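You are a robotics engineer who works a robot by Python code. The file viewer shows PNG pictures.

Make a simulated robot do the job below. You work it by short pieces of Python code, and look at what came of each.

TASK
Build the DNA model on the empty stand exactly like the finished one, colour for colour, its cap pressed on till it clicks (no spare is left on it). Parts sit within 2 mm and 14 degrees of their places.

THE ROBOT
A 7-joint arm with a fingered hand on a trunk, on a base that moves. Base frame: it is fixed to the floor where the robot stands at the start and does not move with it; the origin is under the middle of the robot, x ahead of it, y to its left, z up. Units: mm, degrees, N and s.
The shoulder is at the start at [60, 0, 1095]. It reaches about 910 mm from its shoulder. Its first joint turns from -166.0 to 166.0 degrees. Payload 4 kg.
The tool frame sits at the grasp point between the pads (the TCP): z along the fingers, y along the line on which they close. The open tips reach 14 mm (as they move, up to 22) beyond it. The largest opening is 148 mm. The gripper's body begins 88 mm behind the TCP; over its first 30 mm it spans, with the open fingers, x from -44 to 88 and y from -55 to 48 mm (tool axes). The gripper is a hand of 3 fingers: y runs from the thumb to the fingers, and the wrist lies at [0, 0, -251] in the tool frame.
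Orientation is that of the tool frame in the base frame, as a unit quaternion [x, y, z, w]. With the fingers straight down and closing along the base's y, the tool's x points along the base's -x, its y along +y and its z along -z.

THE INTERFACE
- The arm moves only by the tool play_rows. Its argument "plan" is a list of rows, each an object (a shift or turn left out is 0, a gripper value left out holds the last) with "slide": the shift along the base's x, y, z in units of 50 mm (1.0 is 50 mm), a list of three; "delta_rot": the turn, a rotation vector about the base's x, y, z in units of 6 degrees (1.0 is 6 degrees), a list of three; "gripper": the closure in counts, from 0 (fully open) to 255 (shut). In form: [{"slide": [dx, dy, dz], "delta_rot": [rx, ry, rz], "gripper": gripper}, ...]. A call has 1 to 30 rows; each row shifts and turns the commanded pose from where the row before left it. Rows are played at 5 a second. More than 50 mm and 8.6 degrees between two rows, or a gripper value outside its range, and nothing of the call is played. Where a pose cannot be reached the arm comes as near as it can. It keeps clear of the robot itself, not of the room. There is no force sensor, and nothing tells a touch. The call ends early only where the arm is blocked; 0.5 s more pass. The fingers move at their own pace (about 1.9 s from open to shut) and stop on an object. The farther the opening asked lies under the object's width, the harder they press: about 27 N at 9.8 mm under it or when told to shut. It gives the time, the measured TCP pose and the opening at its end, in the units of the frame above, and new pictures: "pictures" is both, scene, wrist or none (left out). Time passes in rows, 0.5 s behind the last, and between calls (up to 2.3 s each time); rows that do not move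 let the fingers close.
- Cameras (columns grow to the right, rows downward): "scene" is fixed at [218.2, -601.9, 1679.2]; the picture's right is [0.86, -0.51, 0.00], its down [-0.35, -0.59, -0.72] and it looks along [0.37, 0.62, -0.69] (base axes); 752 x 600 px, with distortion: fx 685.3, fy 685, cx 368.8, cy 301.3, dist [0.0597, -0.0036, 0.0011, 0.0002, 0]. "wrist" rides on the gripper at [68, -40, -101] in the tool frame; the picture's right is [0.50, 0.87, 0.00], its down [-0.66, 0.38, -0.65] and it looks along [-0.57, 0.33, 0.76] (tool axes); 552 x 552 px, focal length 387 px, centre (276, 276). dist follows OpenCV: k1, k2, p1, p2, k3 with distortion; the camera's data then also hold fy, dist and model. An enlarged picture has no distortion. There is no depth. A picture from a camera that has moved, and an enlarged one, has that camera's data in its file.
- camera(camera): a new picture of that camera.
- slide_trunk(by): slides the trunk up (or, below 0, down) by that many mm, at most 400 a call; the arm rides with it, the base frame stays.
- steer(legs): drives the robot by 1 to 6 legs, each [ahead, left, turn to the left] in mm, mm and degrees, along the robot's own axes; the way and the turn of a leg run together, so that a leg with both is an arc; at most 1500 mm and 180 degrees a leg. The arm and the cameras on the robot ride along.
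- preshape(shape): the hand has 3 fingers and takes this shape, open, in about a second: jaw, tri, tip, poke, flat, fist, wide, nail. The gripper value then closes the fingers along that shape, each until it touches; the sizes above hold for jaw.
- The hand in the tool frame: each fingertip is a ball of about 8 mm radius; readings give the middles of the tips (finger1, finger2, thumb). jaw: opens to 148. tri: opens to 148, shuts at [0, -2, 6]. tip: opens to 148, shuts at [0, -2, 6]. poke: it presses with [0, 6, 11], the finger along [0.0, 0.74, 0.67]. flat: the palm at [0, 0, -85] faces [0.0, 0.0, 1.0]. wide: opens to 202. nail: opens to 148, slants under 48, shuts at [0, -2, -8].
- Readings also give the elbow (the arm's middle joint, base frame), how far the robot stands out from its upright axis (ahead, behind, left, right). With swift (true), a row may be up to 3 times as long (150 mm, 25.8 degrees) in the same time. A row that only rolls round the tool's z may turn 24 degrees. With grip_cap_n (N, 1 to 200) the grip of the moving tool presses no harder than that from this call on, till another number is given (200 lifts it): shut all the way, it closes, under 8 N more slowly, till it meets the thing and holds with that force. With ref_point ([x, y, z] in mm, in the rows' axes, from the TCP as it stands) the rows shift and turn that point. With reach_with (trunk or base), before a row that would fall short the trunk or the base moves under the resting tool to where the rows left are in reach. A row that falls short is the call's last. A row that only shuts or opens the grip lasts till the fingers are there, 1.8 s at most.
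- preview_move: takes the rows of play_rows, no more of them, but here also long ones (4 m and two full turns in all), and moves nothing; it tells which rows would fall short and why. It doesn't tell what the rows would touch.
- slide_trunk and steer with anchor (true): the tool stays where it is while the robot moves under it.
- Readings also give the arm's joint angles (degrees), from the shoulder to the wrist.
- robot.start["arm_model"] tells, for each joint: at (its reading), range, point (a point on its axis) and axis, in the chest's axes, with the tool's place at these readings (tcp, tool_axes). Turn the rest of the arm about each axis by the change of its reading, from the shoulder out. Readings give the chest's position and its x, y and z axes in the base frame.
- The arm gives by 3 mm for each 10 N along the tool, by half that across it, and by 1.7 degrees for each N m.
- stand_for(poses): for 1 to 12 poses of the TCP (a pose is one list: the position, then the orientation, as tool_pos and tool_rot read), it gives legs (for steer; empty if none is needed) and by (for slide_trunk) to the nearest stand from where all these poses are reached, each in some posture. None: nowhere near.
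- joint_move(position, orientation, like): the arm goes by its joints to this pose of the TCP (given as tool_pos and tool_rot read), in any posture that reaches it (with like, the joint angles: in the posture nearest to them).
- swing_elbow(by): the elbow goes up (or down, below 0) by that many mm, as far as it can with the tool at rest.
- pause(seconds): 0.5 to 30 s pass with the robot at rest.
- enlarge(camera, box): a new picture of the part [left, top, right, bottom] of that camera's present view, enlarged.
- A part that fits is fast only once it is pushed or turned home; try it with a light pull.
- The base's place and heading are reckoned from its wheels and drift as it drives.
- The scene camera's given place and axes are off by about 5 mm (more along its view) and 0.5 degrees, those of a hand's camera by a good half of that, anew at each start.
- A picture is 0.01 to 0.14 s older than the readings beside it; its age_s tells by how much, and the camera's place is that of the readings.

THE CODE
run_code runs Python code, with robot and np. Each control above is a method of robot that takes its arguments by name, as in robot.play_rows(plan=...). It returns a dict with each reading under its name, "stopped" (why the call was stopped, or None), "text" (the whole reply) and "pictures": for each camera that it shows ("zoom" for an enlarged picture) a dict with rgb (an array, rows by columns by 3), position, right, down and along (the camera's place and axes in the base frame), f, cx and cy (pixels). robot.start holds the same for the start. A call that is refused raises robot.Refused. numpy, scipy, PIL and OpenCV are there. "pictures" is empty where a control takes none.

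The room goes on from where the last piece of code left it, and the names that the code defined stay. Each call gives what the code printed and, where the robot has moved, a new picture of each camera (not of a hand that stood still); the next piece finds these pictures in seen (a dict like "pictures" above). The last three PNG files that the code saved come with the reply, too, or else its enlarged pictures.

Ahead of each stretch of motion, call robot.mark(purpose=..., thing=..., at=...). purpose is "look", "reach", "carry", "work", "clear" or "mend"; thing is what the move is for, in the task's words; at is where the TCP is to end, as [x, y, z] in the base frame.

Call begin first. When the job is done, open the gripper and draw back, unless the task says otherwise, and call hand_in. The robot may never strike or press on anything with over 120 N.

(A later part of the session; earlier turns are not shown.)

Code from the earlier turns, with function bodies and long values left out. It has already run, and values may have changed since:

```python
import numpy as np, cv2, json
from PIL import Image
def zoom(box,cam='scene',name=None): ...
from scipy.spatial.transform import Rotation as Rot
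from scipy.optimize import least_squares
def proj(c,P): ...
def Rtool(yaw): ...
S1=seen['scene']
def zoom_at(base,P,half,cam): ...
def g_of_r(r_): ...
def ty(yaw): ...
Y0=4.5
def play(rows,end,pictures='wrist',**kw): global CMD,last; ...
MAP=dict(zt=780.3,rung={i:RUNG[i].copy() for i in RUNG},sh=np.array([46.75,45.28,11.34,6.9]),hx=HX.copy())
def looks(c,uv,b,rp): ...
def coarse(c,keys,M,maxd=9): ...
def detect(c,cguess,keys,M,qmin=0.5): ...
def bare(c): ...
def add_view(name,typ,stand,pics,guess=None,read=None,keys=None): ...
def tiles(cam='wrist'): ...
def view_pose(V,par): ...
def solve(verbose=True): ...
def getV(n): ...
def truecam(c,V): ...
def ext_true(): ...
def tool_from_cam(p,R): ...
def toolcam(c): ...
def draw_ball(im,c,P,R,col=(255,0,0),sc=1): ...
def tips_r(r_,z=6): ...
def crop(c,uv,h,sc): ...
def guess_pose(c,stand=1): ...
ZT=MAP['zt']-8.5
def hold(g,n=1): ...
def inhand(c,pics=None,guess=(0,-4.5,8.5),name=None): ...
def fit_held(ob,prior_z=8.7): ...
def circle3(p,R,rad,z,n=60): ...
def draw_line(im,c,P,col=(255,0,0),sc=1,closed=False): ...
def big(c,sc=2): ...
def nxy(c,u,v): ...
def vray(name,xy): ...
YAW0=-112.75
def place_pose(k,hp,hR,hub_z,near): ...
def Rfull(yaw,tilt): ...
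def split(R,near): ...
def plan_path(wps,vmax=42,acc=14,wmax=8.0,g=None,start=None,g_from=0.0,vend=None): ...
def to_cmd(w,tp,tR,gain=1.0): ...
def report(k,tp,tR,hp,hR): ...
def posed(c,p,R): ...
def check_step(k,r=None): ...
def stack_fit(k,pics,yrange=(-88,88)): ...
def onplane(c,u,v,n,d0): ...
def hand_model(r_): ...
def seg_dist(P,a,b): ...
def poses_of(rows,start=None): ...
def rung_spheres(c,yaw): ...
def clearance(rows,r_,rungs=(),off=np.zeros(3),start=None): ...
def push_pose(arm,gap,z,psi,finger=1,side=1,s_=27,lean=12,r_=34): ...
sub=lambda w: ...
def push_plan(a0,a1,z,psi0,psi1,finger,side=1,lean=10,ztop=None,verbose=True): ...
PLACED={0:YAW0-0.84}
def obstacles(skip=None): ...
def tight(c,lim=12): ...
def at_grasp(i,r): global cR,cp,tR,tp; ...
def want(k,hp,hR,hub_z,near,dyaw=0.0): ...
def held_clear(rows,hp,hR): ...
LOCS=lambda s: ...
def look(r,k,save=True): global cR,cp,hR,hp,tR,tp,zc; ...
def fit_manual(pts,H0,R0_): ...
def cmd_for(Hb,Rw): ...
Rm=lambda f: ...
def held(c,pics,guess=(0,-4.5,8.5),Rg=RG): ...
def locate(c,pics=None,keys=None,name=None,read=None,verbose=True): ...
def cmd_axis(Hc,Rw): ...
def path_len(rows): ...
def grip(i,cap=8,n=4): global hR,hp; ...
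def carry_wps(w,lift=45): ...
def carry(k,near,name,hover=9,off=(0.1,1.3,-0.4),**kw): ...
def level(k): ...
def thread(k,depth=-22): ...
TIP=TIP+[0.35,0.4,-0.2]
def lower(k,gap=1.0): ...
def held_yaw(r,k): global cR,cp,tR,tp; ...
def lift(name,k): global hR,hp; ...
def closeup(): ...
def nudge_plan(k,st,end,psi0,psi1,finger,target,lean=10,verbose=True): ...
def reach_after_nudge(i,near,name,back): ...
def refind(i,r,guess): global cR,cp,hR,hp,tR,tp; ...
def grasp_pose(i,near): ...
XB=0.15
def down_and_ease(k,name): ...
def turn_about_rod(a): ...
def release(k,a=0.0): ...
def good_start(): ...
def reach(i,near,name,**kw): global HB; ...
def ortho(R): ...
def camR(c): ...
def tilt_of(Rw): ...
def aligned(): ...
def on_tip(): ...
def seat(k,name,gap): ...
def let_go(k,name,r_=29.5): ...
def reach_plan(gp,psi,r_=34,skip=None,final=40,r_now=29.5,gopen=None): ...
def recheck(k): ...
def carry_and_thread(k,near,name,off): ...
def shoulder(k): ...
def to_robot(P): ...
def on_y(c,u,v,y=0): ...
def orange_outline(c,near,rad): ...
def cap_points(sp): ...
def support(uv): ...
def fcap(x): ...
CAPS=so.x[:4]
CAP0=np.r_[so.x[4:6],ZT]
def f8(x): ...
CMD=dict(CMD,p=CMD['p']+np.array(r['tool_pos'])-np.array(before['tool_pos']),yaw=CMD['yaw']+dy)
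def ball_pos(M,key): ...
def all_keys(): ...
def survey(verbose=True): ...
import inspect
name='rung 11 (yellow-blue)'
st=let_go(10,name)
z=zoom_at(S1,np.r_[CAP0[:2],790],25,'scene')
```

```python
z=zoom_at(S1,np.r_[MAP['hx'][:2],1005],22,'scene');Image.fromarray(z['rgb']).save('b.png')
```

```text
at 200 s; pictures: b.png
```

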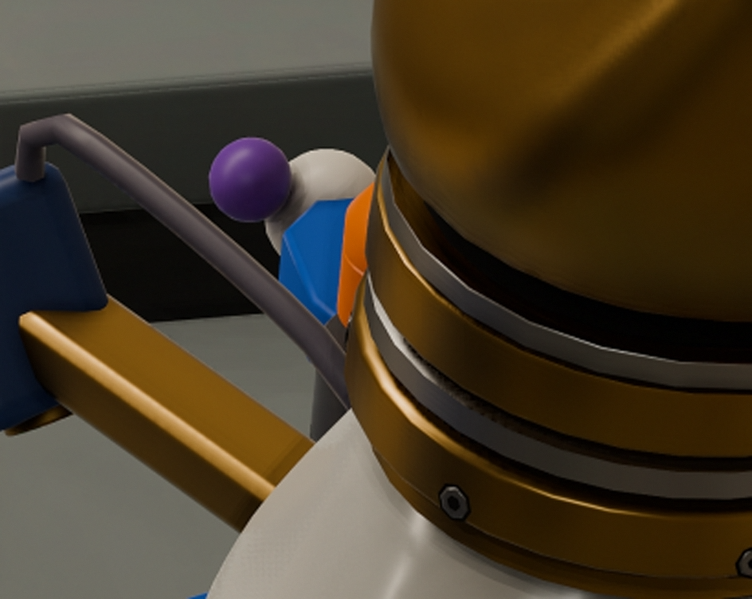

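```python
from scipy.spatial import ConvexHull
CP=cap_points(CAPS)
def cap_edges(c,near,rad=16):
    """outline points of the orange cap that do not border on a finger"""
    im=cv2.GaussianBlur(c['rgb'],(0,0),0.8);hsv=cv2.cvtColor(im,cv2.COLOR_RGB2HSV)
    m=((hsv[...,0]>=5)&(hsv[...,0]<=19)&(hsv[...,1]>165)&(hsv[...,2]>30)).astype(np.uint8)
    m=cv2.morphologyEx(m,cv2.MORPH_CLOSE,np.ones((5,5),np.uint8));m=cv2.morphologyEx(m,cv2.MORPH_OPEN,np.ones((3,3),np.uint8))
    uv=proj(c,near)[0];s=c['f']/((np.array(near)-c['position'])@c['along']);mm=np.zeros_like(m);cv2.circle(mm,(int(uv[0]),int(uv[1])),int(rad*s),1,-1)
    cs,_=cv2.findContours(m*mm,cv2.RETR_EXTERNAL,cv2.CHAIN_APPROX_NONE)
    if not cs: return np.zeros((0,2)),s
    P=max(cs,key=cv2.contourArea)[:,0].astype(float);T=np.roll(P,-5,0)-np.roll(P,5,0);N=np.c_[T[:,1],-T[:,0]];N/=np.linalg.norm(N,axis=1)[:,None]+1e-9
    if np.mean(((P-P.mean(0))*N).sum(1))<0: N=-N
    f=c['rgb'].astype(np.float32);sam=lambda Q:cv2.remap(f,Q[...,0].astype(np.float32),Q[...,1].astype(np.float32),cv2.INTER_LINEAR)
    d=np.linspace(-5,5,41);pr=sam(P[:,None]+N[:,None]*d[None,:,None]);a=pr[:,:4].mean(1);b=pr[:,-4:].mean(1)
    w=((pr-a[:,None])*(b-a)[:,None]).sum(2)/(((b-a)**2).sum(1)[:,None]+1e-6);e=d[0]+(1-np.clip(w,0,1)).sum(1)*(d[1]-d[0])-0.125
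    ok=(np.linalg.norm(b-a,axis=1)>22)&(np.abs(e)<3)
    return (P+N*e[:,None])[ok][::2],s
def hull_dist(uv,Q):
    h=ConvexHull(uv).equations;return (Q@h[:,:2].T+h[:,2]).max(1)
def cap_fit(cams,p0,R0=np.eye(3),sp=(2,2,2),st=3,save=None,sig=0.12):
    E=[cap_edges(c,p0+R0[:,2]*9) for c in cams]
    ps=lambda x:(p0+x[:3],Rot.from_rotvec(np.radians(np.r_[x[3:5],0])).as_matrix()@R0)
    def res(x):
        p,R=ps(x);return [hull_dist(proj(c,p+CP@R.T),Q)/s for c,(Q,s) in zip(cams,E)]
    x=np.zeros(5);keep=[np.ones(len(Q),bool) for Q,s in E]
    for lo in (1.5,0.8,0.45,0.3,0.25):
        def f(x): return np.r_[np.concatenate([d[k]/sig*np.sqrt(25/len(d)) for d,k in zip(res(x),keep)]),x[:3]/np.array(sp),x[3:]/st]
        x=least_squares(f,x,loss='soft_l1',diff_step=None,x_scale=1.0).x;keep=[(d>-lo)&(d<max(lo,0.4)*1.5) for d in res(x)]
    p,R=ps(x);print('cap fit',[(int(k.sum()),len(k),round(float(np.sqrt(np.mean(d[k]**2))),2)) for d,k in zip(res(x),keep)],'bottom',p,'tilt',np.degrees(R[:2,2]))
    if save:
        ims=[]
        for c,(Q,s),k in zip(cams,E,keep):
            h=int(min(24*s,270));u=np.clip(proj(c,p+R[:,2]*7)[0],h,np.array(c['rgb'].shape[1::-1])-h);cc=crop(c,u,h,300/h);im=(255*(cc['rgb']/255.)**0.7).astype(np.uint8).copy()
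            uv=proj(cc,p+CP@R.T);cv2.polylines(im,[np.round(uv[ConvexHull(uv).vertices]*8).astype(np.int32)],True,(0,255,255),1,cv2.LINE_AA,3)
            draw_line(im,cc,circle3(p,R,CAPS[0],CAPS[1])[::1],(255,255,255)) if save=='seam' else None
            for q in Q[k][::4]:
                q2=(q-[c['cx'],c['cy']])*cc['f']/c['f']+[cc['cx'],cc['cy']];cv2.circle(im,(int(round(q2[0])),int(round(q2[1]))),1,(255,0,255),-1)
            ims.append(cv2.resize(im,(600,600)))
        Image.fromarray(np.hstack(ims)).save('a.png')
    return p,R
zs=truecam(zoom_at(S1,np.r_[CAP0[:2],790],48,'scene'),getV('S'))
p,R=cap_fit([zs],CAP0.copy(),sp=(2,2,0.01),st=0.01,save='seam')
OFF=np.array([3.6,4.0,0.0])
for psi in (0,10,20,30,40,50):
    gp=np.r_[CAP0[:2],ZT+15.9]+ty(psi)*Y0-OFF
    print(psi,tight(clearance([{}],29.5,obstacles(),OFF,dict(p=gp,yaw=psi,tilt=np.zeros(2))),60))
```

```text
cap fit [(103, 125, 0.13)] bottom [823.02 -84.32 780.35] tilt [-0. -0.]
0 {'stand': (34.5, 'f270', 0), 'table': (-0.1, 'f30', 0), 'k1': (40.8, 'f270', 0), 'k2': (33.5, 'f270', 0), 'k3': (52.9, 'f270', 0), 'k5': (54.3, 'palm', 0), 'k6': (40.8, 'palm', 0), 'k7': (41.3, 'palm', 0), 't7': (29.5, 'f150', 0)}
10 {'stand': (28.9, 'f270', 0), 'table': (-0.1, 'f30', 0), 'k0': (58.9, 'f270', 0), 'k1': (32.8, 'f270', 0), 'k2': (27.7, 'f270', 0), 'k3': (50.5, 'f270', 0), 'k5': (54.8, 'palm', 0), 'k6': (41.2, 'palm', 0), 'k7': (41.6, 'palm', 0), 't7': (24.4, 'f150', 0)}
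20 {'stand': (24.0, 'f270', 0), 'table': (-0.1, 'f30', 0), 'k0': (51.2, 'f270', 0), 'k1': (26.6, 'f270', 0), 'k2': (24.7, 'f270', 0), 'k3': (50.7, 'f270', 0), 'k5': (55.2, 'palm', 0), 'k6': (41.6, 'palm', 0), 'k7': (41.8, 'palm', 0), 't7': (20.3, 'f150', 0)}
30 {'stand': (20.0, 'f270', 0), 'table': (-0.1, 'f30', 0), 'k0': (45.0, 'f270', 0), 'k1': (23.1, 'f270', 0), 'k2': (25.0, 'f270', 0), 'k3': (53.6, 'f270', 0), 'k5': (55.5, 'palm', 0), 'k6': (41.7, 'palm', 0), 'k7': (41.8, 'palm', 0), 't7': (18.1, 'f150', 0)}
40 {'stand': (17.6, 'f270', 0), 'table': (-0.1, 'f30', 0), 'k0': (41.0, 'f270', 0), 'k1': (23.2, 'f270', 0), 'k2': (28.7, 'f270', 0), 'k3': (47.5, 'cam', 0), 'k5': (55.6, 'palm', 0), 'k6': (41.8, 'palm', 0), 'k7': (41.7, 'palm', 0), 'k8': (55.9, 'cam', 0), 't7': (18.2, 'f150', 0)}
50 {'stand': (17.5, 'f270', 0), 'table': (-0.1, 'f30', 0), 'k0': (39.9, 'f270', 0), 'k1': (24.7, 'f270', 0), 'k2': (34.9, 'f270', 0), 'k3': (35.4, 'cam', 0), 'k4': (52.1, 'cam', 0), 'k5': (55.7, 'palm', 0), 'k6': (41.6, 'palm', 0), 'k7': (35.8, 'cam', 0), 'k8': (45.1, 'cam', 0), 't7': (20.5, 'f150', 0)}
at 200 s; pictures: a.png
```

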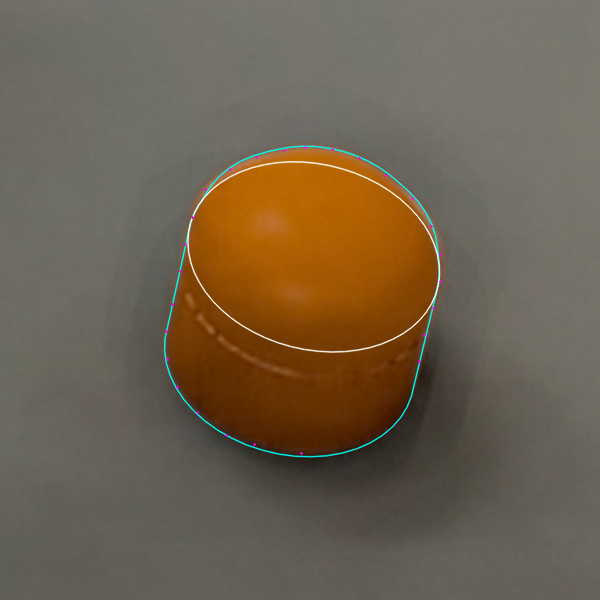

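```python
CAP0=p.copy()
psi=45
gp=np.r_[CAP0[:2],ZT+15.8]+ty(psi)*Y0-OFF
rows,end=reach_plan(gp,psi,r_=29.5)
print([tight(clearance(rows,29.5,obstacles(),OFF),25)])
robot.mark(purpose='reach',thing='cap',at=[float(v) for v in gp])
r=play(rows,end,grip_cap_n=10)
tp,tR,cp,cR=locate(r['pictures']['wrist'],tiles())
zc=zoom([170,130,390,350],'wrist');zs=truecam(zoom_at(S1,np.r_[CAP0[:2],790],48,'scene'),getV('S'))
p,R=cap_fit([zs,posed(zc,cp,cR)],CAP0.copy(),sp=(2,2,1),st=0.01,save=True)
print('cap bottom in tool',tR.T@(p-tp),r['fingertips'])
```

```text
13 rows 351 mm {'rod': (11.4, 'f270', 1), 'k9': (5.5, 'f30', 0), 'k10': (2.0, 'f30', 0)} {'table': (-0.2, 'f30', 8), 'k10': (13.9, 'f270', 2)}
[{'rod': (11.4, 'f270', 1), 'stand': (17.0, 'f270', 12), 'table': (-0.2, 'f30', 12), 'k1': (23.5, 'f270', 12), 'k6': (19.0, 'f270', 8), 'k8': (20.8, 'f30', 0), 'k9': (5.5, 'f30', 0), 'k10': (2.0, 'f30', 0), 't7': (19.0, 'f150', 12)}]
t 203.3 cmd [822.6  -91.51 796.15] 45.0 read-cmd [-0.8   2.71 -0.15] yaw 0.28 tilt [-0.24  0.27] w 44.5 j [11.3, 55.3, 3.2, 81.7, -3.8, 43.4, 15.8] trunk [-531.0, 59.0]
2 balls rms 0.03 true [825.3  -86.79 795.47] true-cmd [ 2.7   4.72 -0.68] yaw 45.38 tilt [-0.26  0.2 ]
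cap fit [(90, 124, 0.12), (241, 241, 0.15)] bottom [822.96 -84.36 780.3 ] tilt [-0.  0.]
cap bottom in tool [ 0.1  -3.28 15.18] [[26.4, 14.8, 6.7], [-25.8, 15.2, 5.7], [-0.2, -30.1, 6.3]]
at 203 s; pictures: scene, wrist, a.png
```

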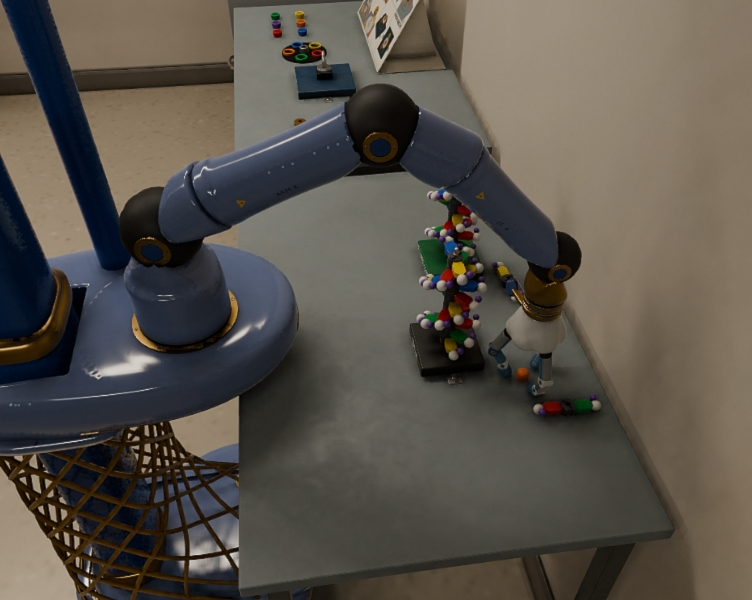

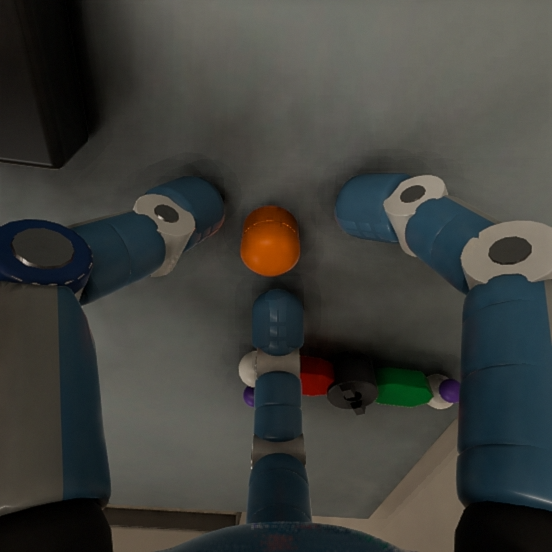

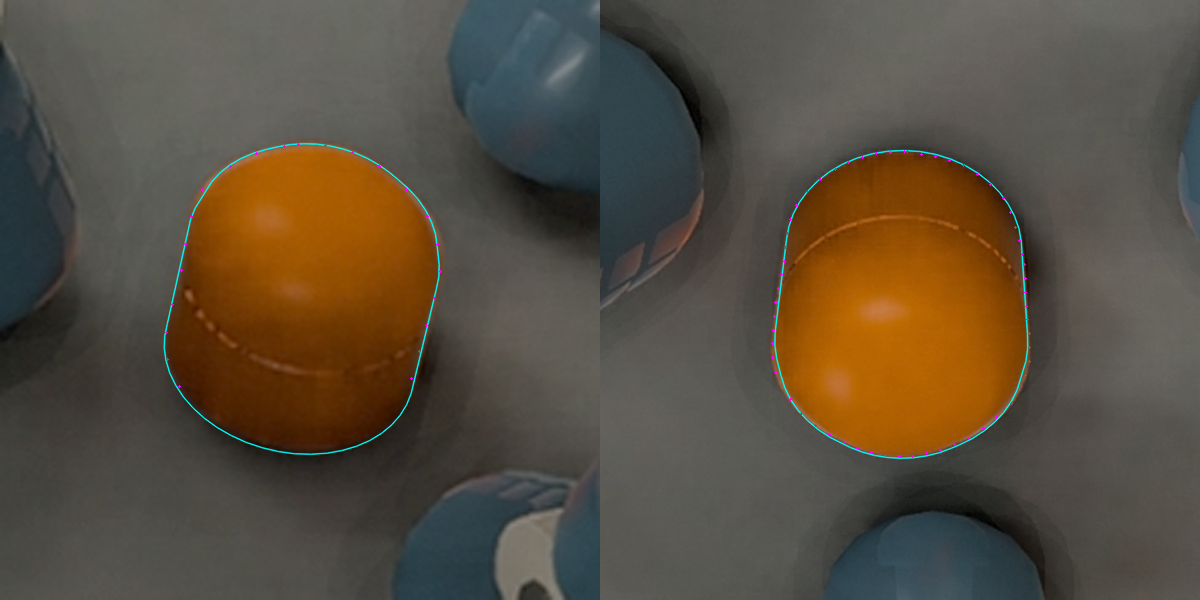

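```python
CAPVIEWS=[zs,posed(zc,cp,cR)]
EE=[cap_edges(c,p+[0,0,9]) for c in CAPVIEWS]
def cap_pts2(sp):
    R_,h1,h2,n=sp;t=np.linspace(0,2*np.pi,64,endpoint=False);ring=lambda r_,z:np.c_[r_*np.cos(t),r_*np.sin(t),np.full(64,z)]
    return np.vstack([ring(R_,0)]+[ring(R_*np.cos(a)**(2/n),h1+(h2-h1)*np.sin(a)**(2/n)) for a in np.radians(np.linspace(0,86,14))])
def f(x):
    P=cap_pts2(x[:4]);return np.r_[np.concatenate([hull_dist(proj(c,np.r_[x[4+2*i:6+2*i],ZT]+P),Q)/s for i,(c,(Q,s)) in enumerate(zip(CAPVIEWS,EE))])/0.05,(x[3]-2)/0.3]
s=least_squares(f,np.r_[10,13,19,2,p[:2],p[:2]],loss='soft_l1',x_scale=1);print(s.x,np.std(f(s.x)[:-1])*0.05,np.median(np.abs(f(s.x)[:-1]))*0.05)
CP=cap_pts2(s.x[:4]);CAPS2=s.x[:4].copy()
def seam_pts(c,p,R,h=10.0,span=62,win=1.6):
    """bright seam line round the cap: offsets (mm, along the cap's axis) from the ring at height h"""
    v=R.T@(c['position']-p);a0=np.arctan2(v[1],v[0]);a=a0+np.radians(np.linspace(-span,span,125));dz=np.linspace(-win,win,65)
    G=np.stack([np.outer(np.cos(a)*CAPS2[0],dz*0+1),np.outer(np.sin(a)*CAPS2[0],dz*0+1),np.outer(a*0+1,h+dz)],-1)
    uv=proj(c,p+G.reshape(-1,3)@R.T).reshape(len(a),len(dz),2).astype(np.float32)
    S=cv2.remap(c['rgb'].astype(np.float32),uv[...,0],uv[...,1],cv2.INTER_CUBIC);orange=(S[...,0]>S[...,2]*2.0)&(S[...,0]>S[...,1]*1.25)
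    g=cv2.blur(S[...,1]+S[...,2],(1,9));g=cv2.GaussianBlur(g,(0,0),1.5)-cv2.GaussianBlur(g,(0,0),7)
    j=g[:,6:-6].argmax(1)+6;ok=orange.all(1)&(g[np.arange(len(a)),j]>2.0)&(j>6)&(j<len(dz)-7)
    return uv[np.arange(len(a)),j][ok][::3],dz[j][ok][::3]
for i,c in enumerate(CAPVIEWS):
    q,dz=seam_pts(c,np.r_[s.x[4+2*i:6+2*i],ZT],np.eye(3));print(len(q),np.round(dz,2))
```

```text
[  9.94  13.73  24.71   1.11 823.27 -84.11 822.89 -84.52] 0.13274245845065383 0.06268229256781811
33 [-0.4  -0.35 -0.15 -0.45 -0.4  -0.4  -0.45 -0.4  -0.4  -0.45 -0.45 -0.4  -0.5  -0.5  -0.5  -0.5  -0.5  -0.5  -0.5  -0.5  -0.5  -0.45 -0.4  -0.4  -0.4  -0.55
 -0.55 -0.55 -0.55 -0.5  -0.5  -0.6  -0.7 ]
39 [-0.75 -0.65 -0.6  -0.6  -0.6  -0.6  -0.55 -0.55 -0.55 -0.5  -0.5  -0.55 -0.55 -0.55 -0.5  -0.5  -0.5  -0.5  -0.5  -0.5  -0.5  -0.5  -0.55 -0.55 -0.5  -0.5
 -0.5  -0.5  -0.55 -0.55 -0.55 -0.55 -0.55 -0.6  -0.6  -0.6  -0.65 -0.7   0.15]
at 203 s; pictures: none, as the robot has not moved
```

```python
def f2(x): return f(np.r_[x[:3],2,x[3:]])[:-1]
s=least_squares(f2,np.r_[10,13,19,p[:2],p[:2]],loss='soft_l1',x_scale=1);print(s.x,np.std(f2(s.x))*0.05,np.median(np.abs(f2(s.x)))*0.05)
print(np.round(f2(s.x)[::4]*0.05,2))
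CAPS2=np.r_[s.x[:3],2];CP=cap_pts2(CAPS2)
ims=[]
for i,c in enumerate(CAPVIEWS):
    P0=np.r_[s.x[3+2*i:5+2*i],ZT];sc=EE[i][1];cc=crop(c,proj(c,P0+[0,0,8])[0],int(15*sc),330/int(15*sc));im=(255*(cc['rgb']/255.)**0.7).astype(np.uint8).copy()
    uv=proj(cc,P0+CP)
    for q in uv[ConvexHull(uv).vertices][::2]: cv2.circle(im,(int(round(q[0])),int(round(q[1]))),1,(0,255,255),-1)
    ims.append(cv2.resize(im,(660,660)))
Image.fromarray(np.hstack(ims)).save('a.png')
```

```text
[  9.95  12.92  18.34 823.36 -83.99 822.89 -84.53] 0.13589533053125413 0.07318869098232039
[-0.2  -0.26 -0.21 -0.03 -0.15 -0.16 -0.27 -0.18 -0.13 -0.06  0.04 -0.07  0.02 -0.18 -0.16 -0.06 -0.09 -0.41 -0.39 -0.36 -0.08 -0.19  0.02  0.01 -0.1  -0.19
 -0.25 -0.2  -0.07  0.04 -0.01  0.07  0.04  0.05  0.03  0.02  0.02  0.02  0.02  0.05  0.05 -0.03 -0.04 -0.1  -0.01  0.06  0.2   0.11  0.1   0.12  0.2   0.18
  0.16  0.06  0.04 -0.03 -0.06 -0.05  0.04  0.1   0.11  0.14  0.13  0.06  0.02 -0.05 -0.04 -0.05 -0.01  0.12  0.16  0.18  0.18  0.12  0.12  0.05  0.02  0.06
  0.09  0.1   0.03 -0.16 -0.19 -0.13  0.06  0.02 -0.01  0.03 -0.01 -0.03 -0.06  0.06]
at 203 s; pictures: a.png
```

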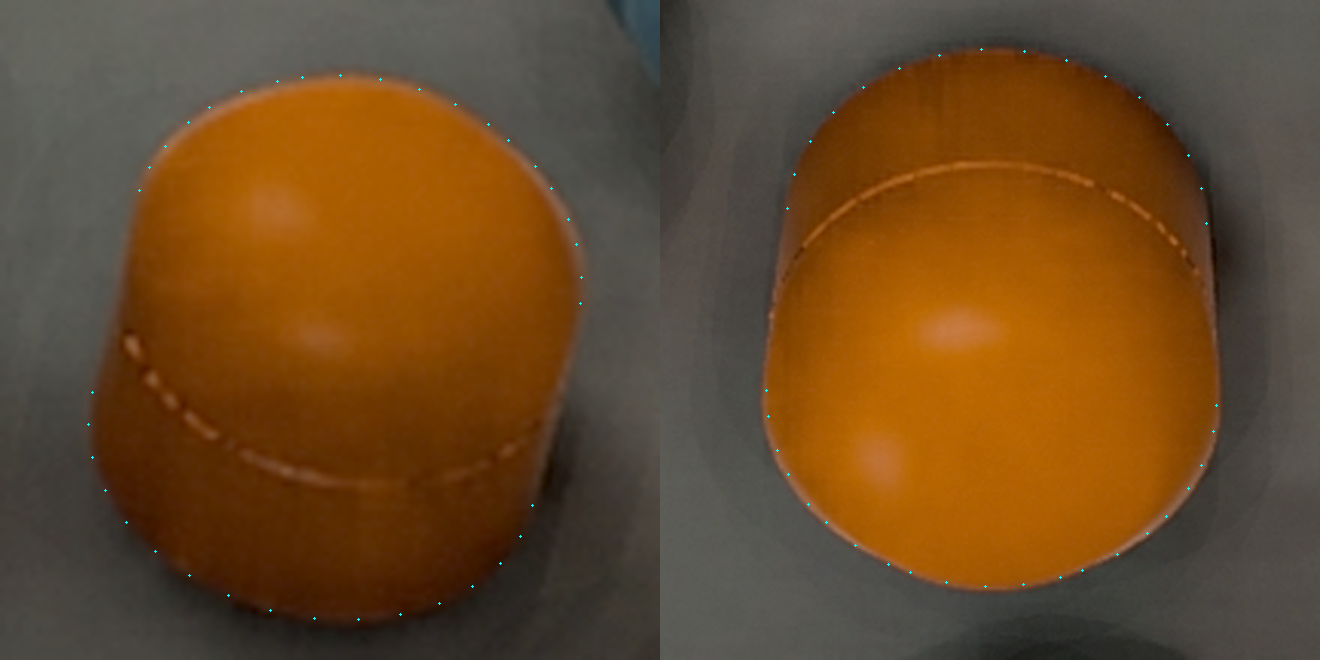

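```python
SEAM=9.47
def cap_fit(cams,p0,R0=np.eye(3),sp=(2,2,2),st=3,save=None,sig=0.12):
    E=[cap_edges(c,p0+R0[:,2]*9) for c in cams]
    ps=lambda x:(p0+x[:3],Rot.from_rotvec(np.radians(np.r_[x[3:5],0])).as_matrix()@R0)
    def res(x):
        p,R=ps(x);return [hull_dist(proj(c,p+CP@R.T),Q)/s for c,(Q,s) in zip(cams,E)]
    def seam_res(x,SQ):
        p,R=ps(x);o=[]
        for c,q in zip(cams,SQ):
            if len(q)<5: continue
            d=np.c_[(q[:,0]-c['cx'])/c['f'],(q[:,1]-c['cy'])/c['f'],np.ones(len(q))]@camR(c)@R;e=(c['position']-p)@R
            X=e+d*((SEAM-e[2])/d[:,2])[:,None];o.append((np.hypot(X[:,0],X[:,1])-CAPS2[0])*np.abs(d[:,2])/np.linalg.norm(d,axis=1)/0.1*np.sqrt(10/len(q)))
        return np.concatenate(o) if o else np.zeros(0)
    x=np.zeros(5);keep=[np.ones(len(Q),bool) for Q,s in E];SQ=[[] for c in cams]
    for lo in (2.5,1.5,0.8,0.5,0.35,0.3):
        def f(x): return np.r_[np.concatenate([d[k]/sig*np.sqrt(25/len(d)) for d,k in zip(res(x),keep)]),seam_res(x,SQ),x[:3]/np.array(sp),x[3:]/st]
        x=least_squares(f,x,loss='cauchy' if lo<2 else 'soft_l1',f_scale=0.7,x_scale=1.0).x;keep=[(d>-lo)&(d<max(lo,0.4)*1.5) for d in res(x)]
        if lo<1: SQ=[seam_pts(c,*ps(x),h=SEAM,win=1.2)[0].astype(float) for c in cams]
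    p,R=ps(x);print('cap fit',[(int(k.sum()),len(k),round(float(np.sqrt(np.mean(d[k]**2))),2),len(q)) for d,k,q in zip(res(x),keep,SQ)],'bottom',p,'tilt',np.degrees(R[:2,2]))
    if save:
        ims=[]
        for c,(Q,s),k,sq in zip(cams,E,keep,SQ):
            h=int(min(24*s,270));u=np.clip(proj(c,p+R[:,2]*4)[0],h,np.array(c['rgb'].shape[1::-1])-h);cc=crop(c,u,h,300/h);im=(255*(cc['rgb']/255.)**0.7).astype(np.uint8).copy()
            uv=proj(cc,p+CP@R.T);cv2.polylines(im,[np.round(uv[ConvexHull(uv).vertices]*8).astype(np.int32)],True,(0,255,255),1,cv2.LINE_AA,3)
            for q in list(Q[k][::4])+list(sq[::2]):
                q2=(q-[c['cx'],c['cy']])*cc['f']/c['f']+[cc['cx'],cc['cy']];cv2.circle(im,(int(round(q2[0])),int(round(q2[1]))),1,(255,0,255),-1)
            if p[2]>980:
                draw_line(im,cc,circle3(TIP,np.eye(3),3.95,-10.1),(0,255,0));draw_line(im,cc,circle3(TIP,np.eye(3),1.5,0),(0,255,0));draw_line(im,cc,circle3(p,R,3.2,0),(255,255,255))
            ims.append(cv2.resize(im,(600,600)))
        Image.fromarray(np.hstack(ims)).save('a.png')
    return p,R
p,R=cap_fit(CAPVIEWS,CAP0.copy())
qp=tR.T@(p-tp);qR=tR.T@R
def cap_look(r,loc=True,save=True,**kw):
    global tp,tR,cp,cR,qp,qR,capP,capR
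    if loc: tp,tR,cp,cR=locate(r['pictures']['wrist'],tiles())
    zc=posed(zoom([170,130,390,350],'wrist'),cp,cR);P=tp+tR@qp;zs=truecam(zoom_at(S1,P+[0,0,5],48,'scene'),getV('S'))
    capP,capR=cap_fit([zs,zc],P,tR@qR,save=save,**kw);qp=tR.T@(capP-tp);qR=tR.T@capR
    print('in hand',qp,np.degrees(qR[:2,2]),'tips on cap',[np.round(qR.T@(np.array(t)-qp),1).tolist() for t in r['fingertips']],'bottom - tip',capP-TIP)
robot.mark(purpose='reach',thing='cap',at=[float(v) for v in CMD['p']])
r=play(*hold(255,3),grip_cap_n=10);print(r['fingertips'])
qp=qp+[0,-1,-1.5]
cap_look(r)
```

```text
cap fit [(106, 124, 0.15, 29), (241, 241, 0.08, 40)] bottom [822.98 -84.25 780.78] tilt [ 0.09 -0.13]
t 205.2 cmd [822.6  -91.51 796.15] 45.0 read-cmd [-0.9   2.81 -0.45] yaw 0.28 tilt [-0.24  0.27] w 18.6 j [11.3, 55.3, 3.2, 81.8, -3.8, 43.3, 15.8] trunk [-531.0, 59.0]
[[12.7, 8.0, 4.9], [-13.2, 6.8, 4.4], [-0.4, -14.5, 5.0]]
1 balls rms 0.01 true [825.52 -87.61 794.76] true-cmd [ 2.92  3.89 -1.39] yaw 45.36 tilt [-0.2  0.2]
cap fit [(59, 123, 0.21, 13), (156, 240, 0.12, 17)] bottom [825.31 -87.   782.39] tilt [0.9  0.23]
in hand [ 0.29 -0.51 12.37] [0.8 0.2] tips on cap [[14.7, 2.8, 7.7], [-4.4, -14.8, 7.8], [-10.5, 9.3, 7.3]] bottom - tip [  76.22 -119.29 -229.42]
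at 205 s; pictures: scene, wrist, a.png
```

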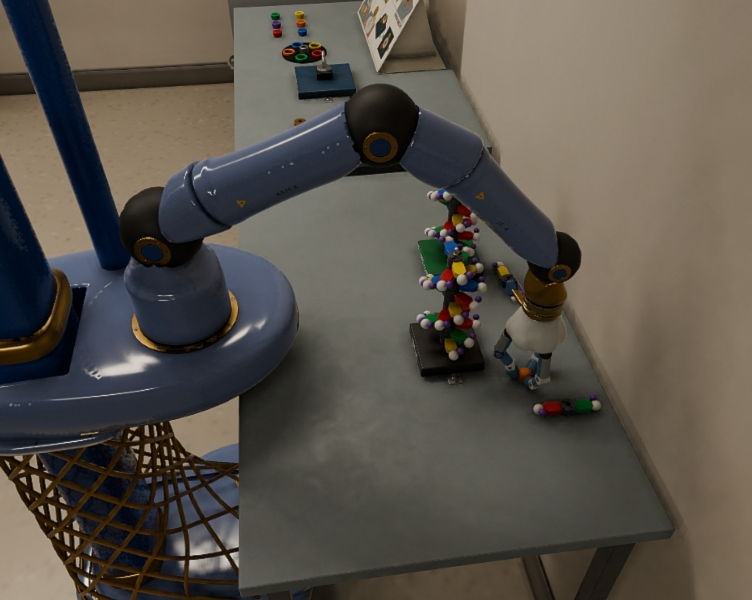

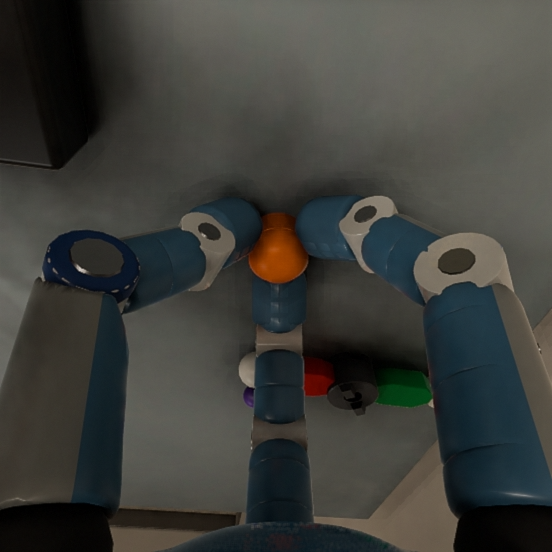

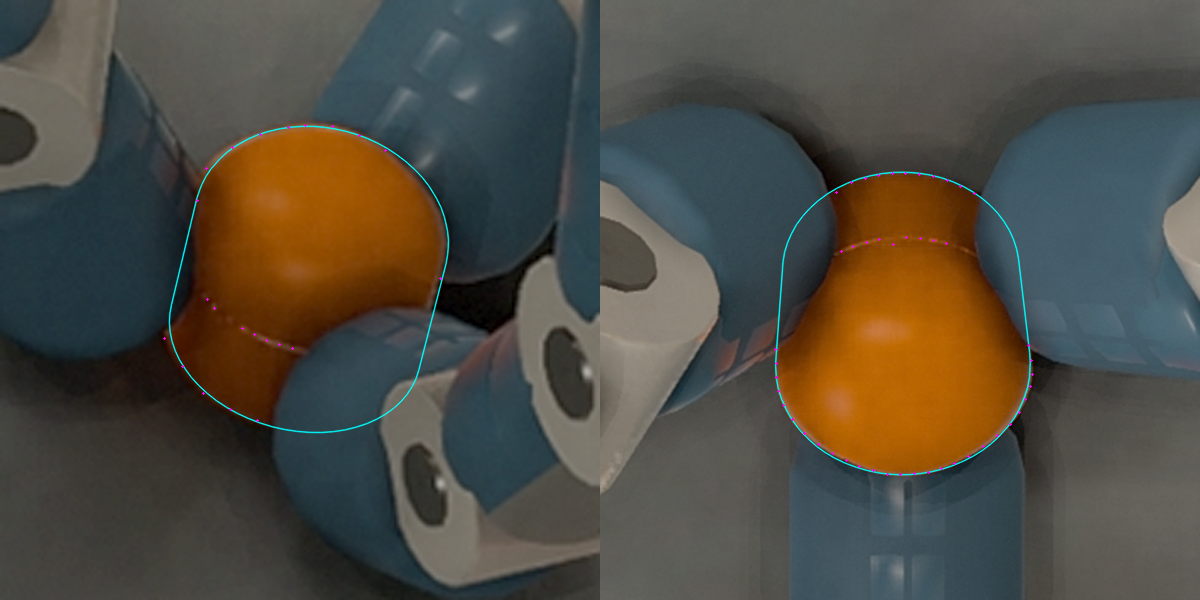

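```python
OFFT=np.array([3.2,3.7,0.1])
def cap_want(Pb,yaw):
    z=qR[:,2];Rt=Rtool(yaw);v=Rt@z;ax=np.cross(v,[0,0,1.]);Rt=Rot.from_rotvec(ax).as_matrix()@Rt
    y,t=split(Rt,yaw);return Pb-Rt@qp,y,t
w=cap_want(TIP+[0,0,8],72);w=(w[0]-OFFT,w[1],w[2]);print(w)
p0=CMD['p'];y0=CMD['yaw'];pp=w[0];u=(pp-p0)[:2];L=np.linalg.norm(u);u/=L;m=lambda f:(y0+f*(w[1]-y0),w[2]*f)
wps=[(np.r_[p0[:2],p0[2]+45],*m(0)),(np.r_[p0[:2]+u*22,pp[2]-55],*m(0.3)),(np.r_[pp[:2]-u*60,pp[2]+8],*m(0.8)),(np.r_[pp[:2]-u*6,pp[2]+7],*m(1)),(pp,*m(1))]
rows,end=plan_path(wps,vmax=38,acc=10,vend=6);c=clearance(rows,15,obstacles(),OFF);print(len(rows),tight(c,30))
assert all(v[0]>6 for k_,v in c.items() if k_!='table')
robot.mark(purpose='carry',thing='cap',at=[float(pp[0]),float(pp[1]),1014.0])
r=play(rows,end);print(r['fingertips']);cap_look(r)
```

```text
(array([ 746.2 ,   28.  , 1032.08]), np.float64(72.0), array([ 0.7 , -0.44]))
13 {'rod': (9.9, 'f270', 12), 'stand': (28.4, 'f270', 0), 'table': (2.3, 'f30', 0), 'k1': (29.5, 'f270', 0), 'k6': (27.1, 'f270', 3), 'k10': (18.7, 'f270', 12)}
t 208.3 cmd [ 746.2    28.   1032.08] 72.0 read-cmd [-0.4   2.8  -0.88] yaw 0.18 tilt [-0.06  0.67] w 18.3 j [11.1, 15.4, 11.7, 104.6, -2.8, 60.7, -2.8] trunk [-531.0, 59.0]
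[[13.2, 6.7, 5.3], [-13.2, 6.8, 4.4], [-0.4, -14.5, 5.0]]
20 balls rms 0.26 true [ 749.78   31.73 1032.63] true-cmd [3.57 3.73 0.56] yaw 72.12 tilt [-0.09  0.78]
cap fit [(56, 137, 0.32, 14), (160, 243, 0.1, 18)] bottom [ 749.36   32.08 1020.01] tilt [ 1.04 -0.65]
in hand [ 0.05 -0.43 12.63] [0.42 0.86] tips on cap [[14.2, 4.4, 7.5], [-4.3, -14.5, 8.2], [-10.4, 9.6, 7.4]] bottom - tip [ 0.26 -0.2   8.21]
at 208 s; pictures: scene, wrist, a.png
```

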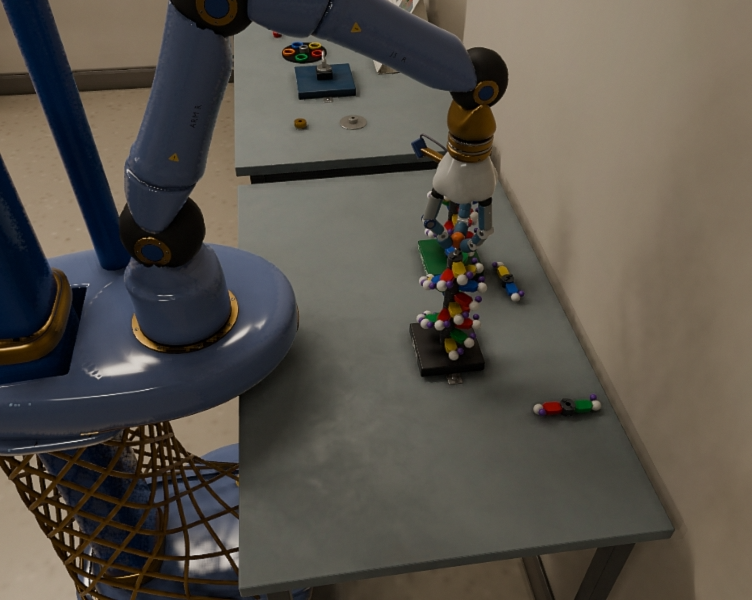

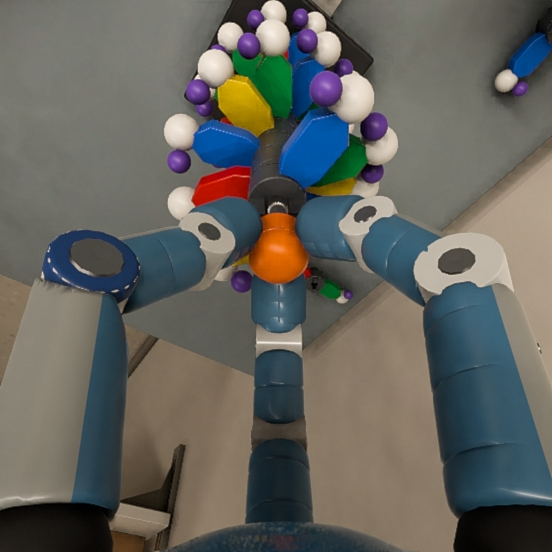

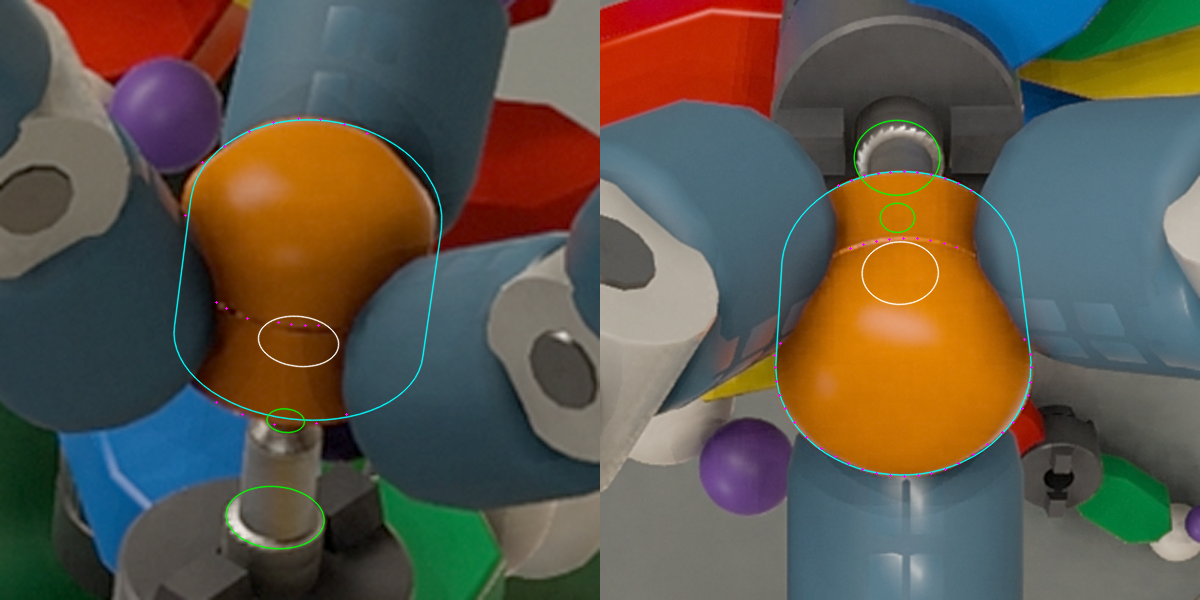

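```python
zs=truecam(zoom_at(S1,capP+[0,0,5],48,'scene'),getV('S'))
p,R=cap_fit([zs],capP,capR,sp=(0.6,0.6,0.6),st=1.0,save=True);print(p-TIP)
```

```text
cap fit [(77, 138, 0.17, 3)] bottom [ 749.25   32.38 1020.82] tilt [-6.51 -6.65]
[0.15 0.1  9.01]
at 208 s; pictures: a.png
```

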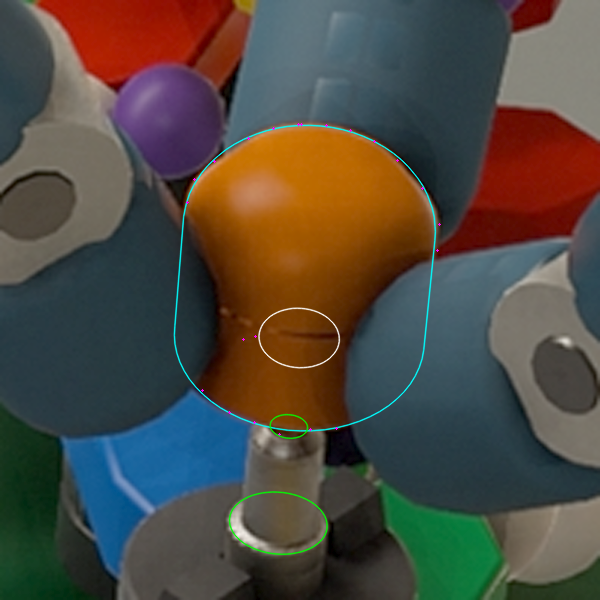

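```python
src=inspect.getsource(cap_fit).replace("x[:3]/np.array(sp),x[3:]/st]","np.tile(np.r_[x[:3]/np.array(sp),x[3:]/st]/10,100)]");exec(src)
p,R=cap_fit([zs],capP,capR,sp=(0.6,0.6,0.6),st=1.0);print(p-TIP)
zc=posed(zoom([170,130,390,350],'wrist'),cp,cR)
p2,R2=cap_fit([zc],capP,capR,sp=(0.6,0.6,0.6),st=1.0);print(p2-TIP)
p3,R3=cap_fit([zs,zc],0.5*(p+p2),capR,sp=(1,1,1),st=1.5,save=True);print(p3-TIP)
```

```text
cap fit [(75, 138, 0.21, 16)] bottom [ 748.79   32.31 1020.02] tilt [ 0.34 -1.4 ]
[-0.31  0.03  8.21]
cap fit [(158, 243, 0.09, 18)] bottom [ 749.36   32.17 1020.13] tilt [ 1.11 -0.69]
[ 0.26 -0.12  8.32]
cap fit [(56, 138, 0.32, 15), (159, 243, 0.1, 18)] bottom [ 749.35   32.13 1020.05] tilt [ 0.99 -0.75]
[ 0.25 -0.15  8.25]
at 208 s; pictures: a.png
```

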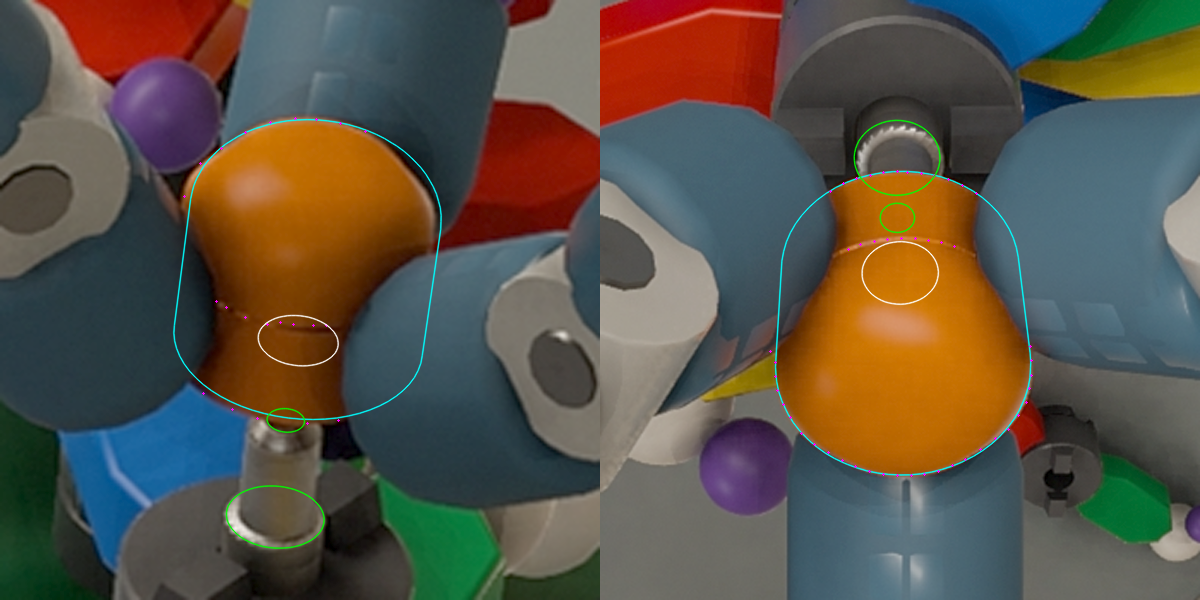

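```python
capP=0.5*(p+p2);qp=tR.T@(capP-tp);capR=Rot.from_rotvec(0.5*Rot.from_matrix(R@R2.T).as_rotvec()).as_matrix()@R2;qR=tR.T@capR
w=to_cmd(cap_want(TIP+[0,0,-4.0],72),tp,tR);print(w,CMD)
rows,end=plan_path([w],vmax=3.0,wmax=2,acc=2,vend=1.5);print(len(rows))
r=play(rows,end);print(r['fingertips']);cap_look(r,sp=(1,1,2),st=2)
```

```text
(array([ 746.07,   28.28, 1019.82]), np.float64(71.88092246608437), array([-0.35, -1.16])) {'p': array([ 746.2 ,   28.  , 1032.08]), 'yaw': np.float64(72.0), 'tilt': array([ 0.7 , -0.44]), 'g': 255}
5
t 209.7 cmd [ 746.07   28.28 1019.82] 71.9 read-cmd [-0.07  1.52  0.38] yaw 0.14 tilt [ 0.98 -0.56] w 18.3 j [10.6, 15.2, 11.5, 107.2, -3.7, 56.8, -1.9] trunk [-531.0, 59.0]
[[12.6, 8.0, 5.3], [-13.2, 6.8, 4.4], [-0.4, -14.5, 5.0]]
18 balls rms 0.26 true [ 749.2    32.05 1020.08] true-cmd [3.13 3.78 0.26] yaw 72.14 tilt [ 0.97 -0.44]
cap fit [(64, 137, 0.33, 11), (160, 244, 0.13, 19)] bottom [ 749.4    32.02 1007.39] tilt [-2.18 -0.  ]
in hand [ 0.05 -0.03 12.69] [-0.79 -1.01] tips on cap [[14.7, 3.3, 7.1], [-4.3, -14.3, 8.4], [-10.4, 9.8, 8.0]] bottom - tip [ 0.3  -0.27 -4.42]
at 210 s; pictures: scene, wrist, a.png
```

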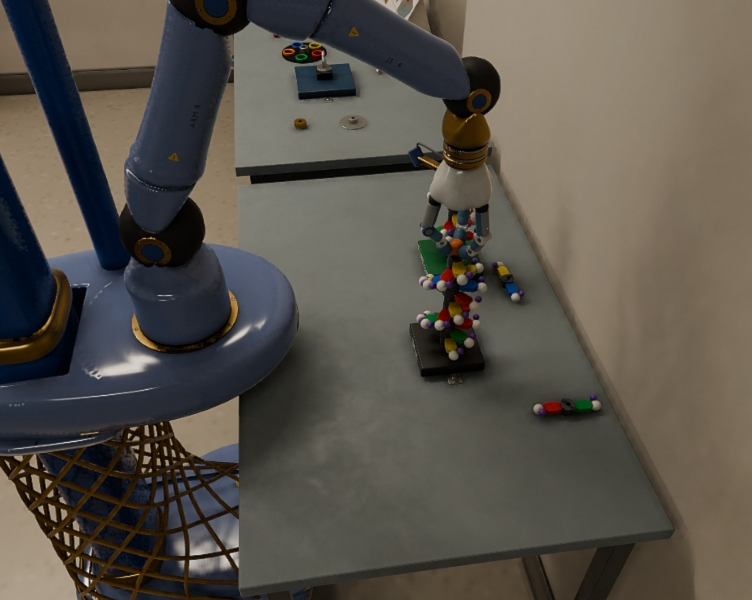

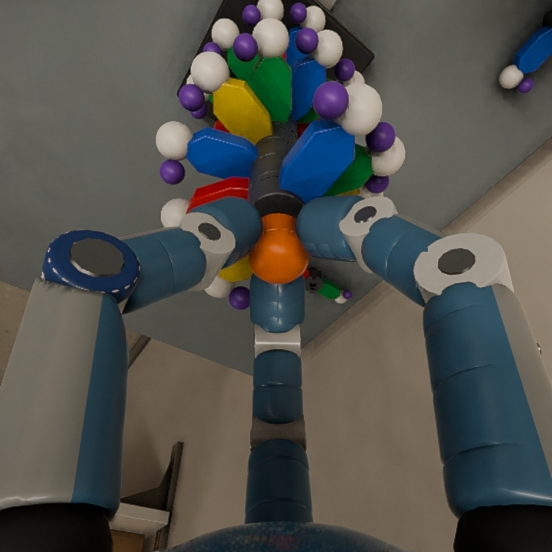

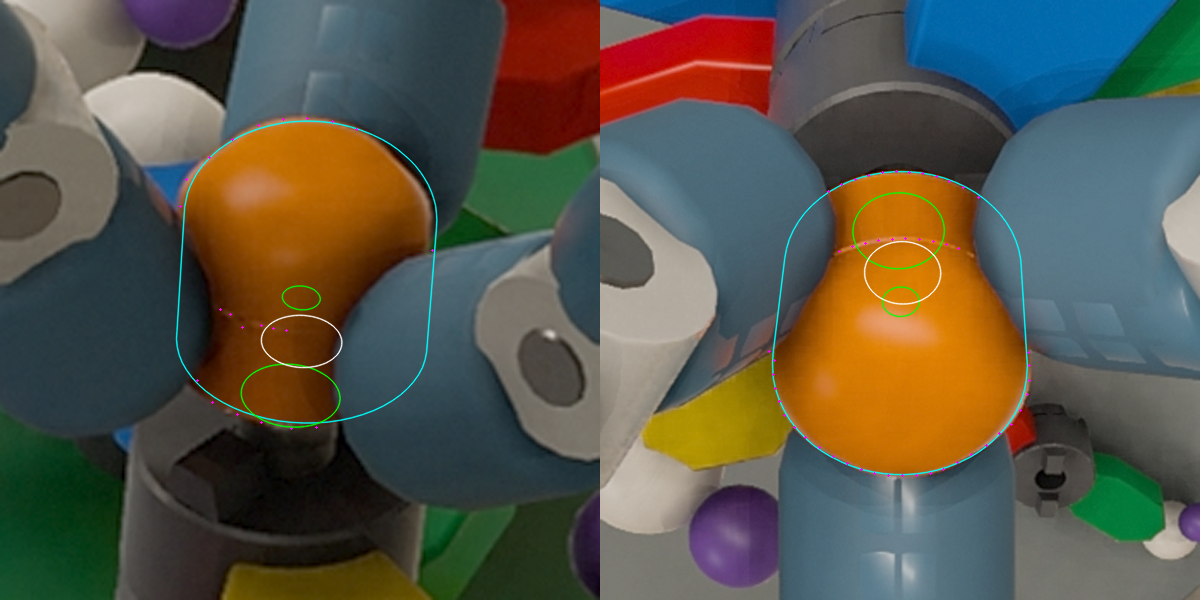

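```python
Z_FREE=CMD['p'][2]-(capP-TIP)[2]   # command height at which the unloaded cap's bottom is level with the tip
tgt=np.r_[CMD['p'][:2],Z_FREE-10.1-4.5]
rows,end=plan_path([(tgt,CMD['yaw'],CMD['tilt'])],vmax=2.2,wmax=2,acc=1.2,vend=1.2,g=255);print(len(rows))
robot.mark(purpose='work',thing='cap',at=[float(v) for v in tgt])
r=play(rows,end,grip_cap_n=20);print(r['fingertips']);qp=qp+[0,0,-1];cap_look(r,sp=(1,1,3),st=2)
```

```text
6
t 211.1 cmd [ 746.07   28.28 1009.64] 71.9 read-cmd [-1.47  2.22  2.76] yaw 0.14 tilt [ 1.14 -0.59] w 19.0 j [10.5, 15.8, 11.5, 107.7, -3.9, 55.7, -1.7] trunk [-531.0, 59.0]
[[11.8, 7.1, 4.0], [-11.8, 6.5, 4.2], [-0.1, -14.3, 4.1]]
22 balls rms 0.28 true [ 749.48   31.85 1013.74] true-cmd [3.41 3.57 4.1 ] yaw 72.17 tilt [ 1.02 -0.48]
cap fit [(61, 133, 0.28, 13), (155, 244, 0.14, 18)] bottom [ 749.81   32.05 1002.92] tilt [-2.58 -0.92]
in hand [ 0.33  0.04 10.82] [-1.82 -1.06] tips on cap [[13.3, 3.3, 6.3], [-3.7, -13.1, 6.9], [-10.3, 9.8, 7.0]] bottom - tip [ 0.71 -0.23 -8.88]
at 211 s; pictures: scene, wrist, a.png
```

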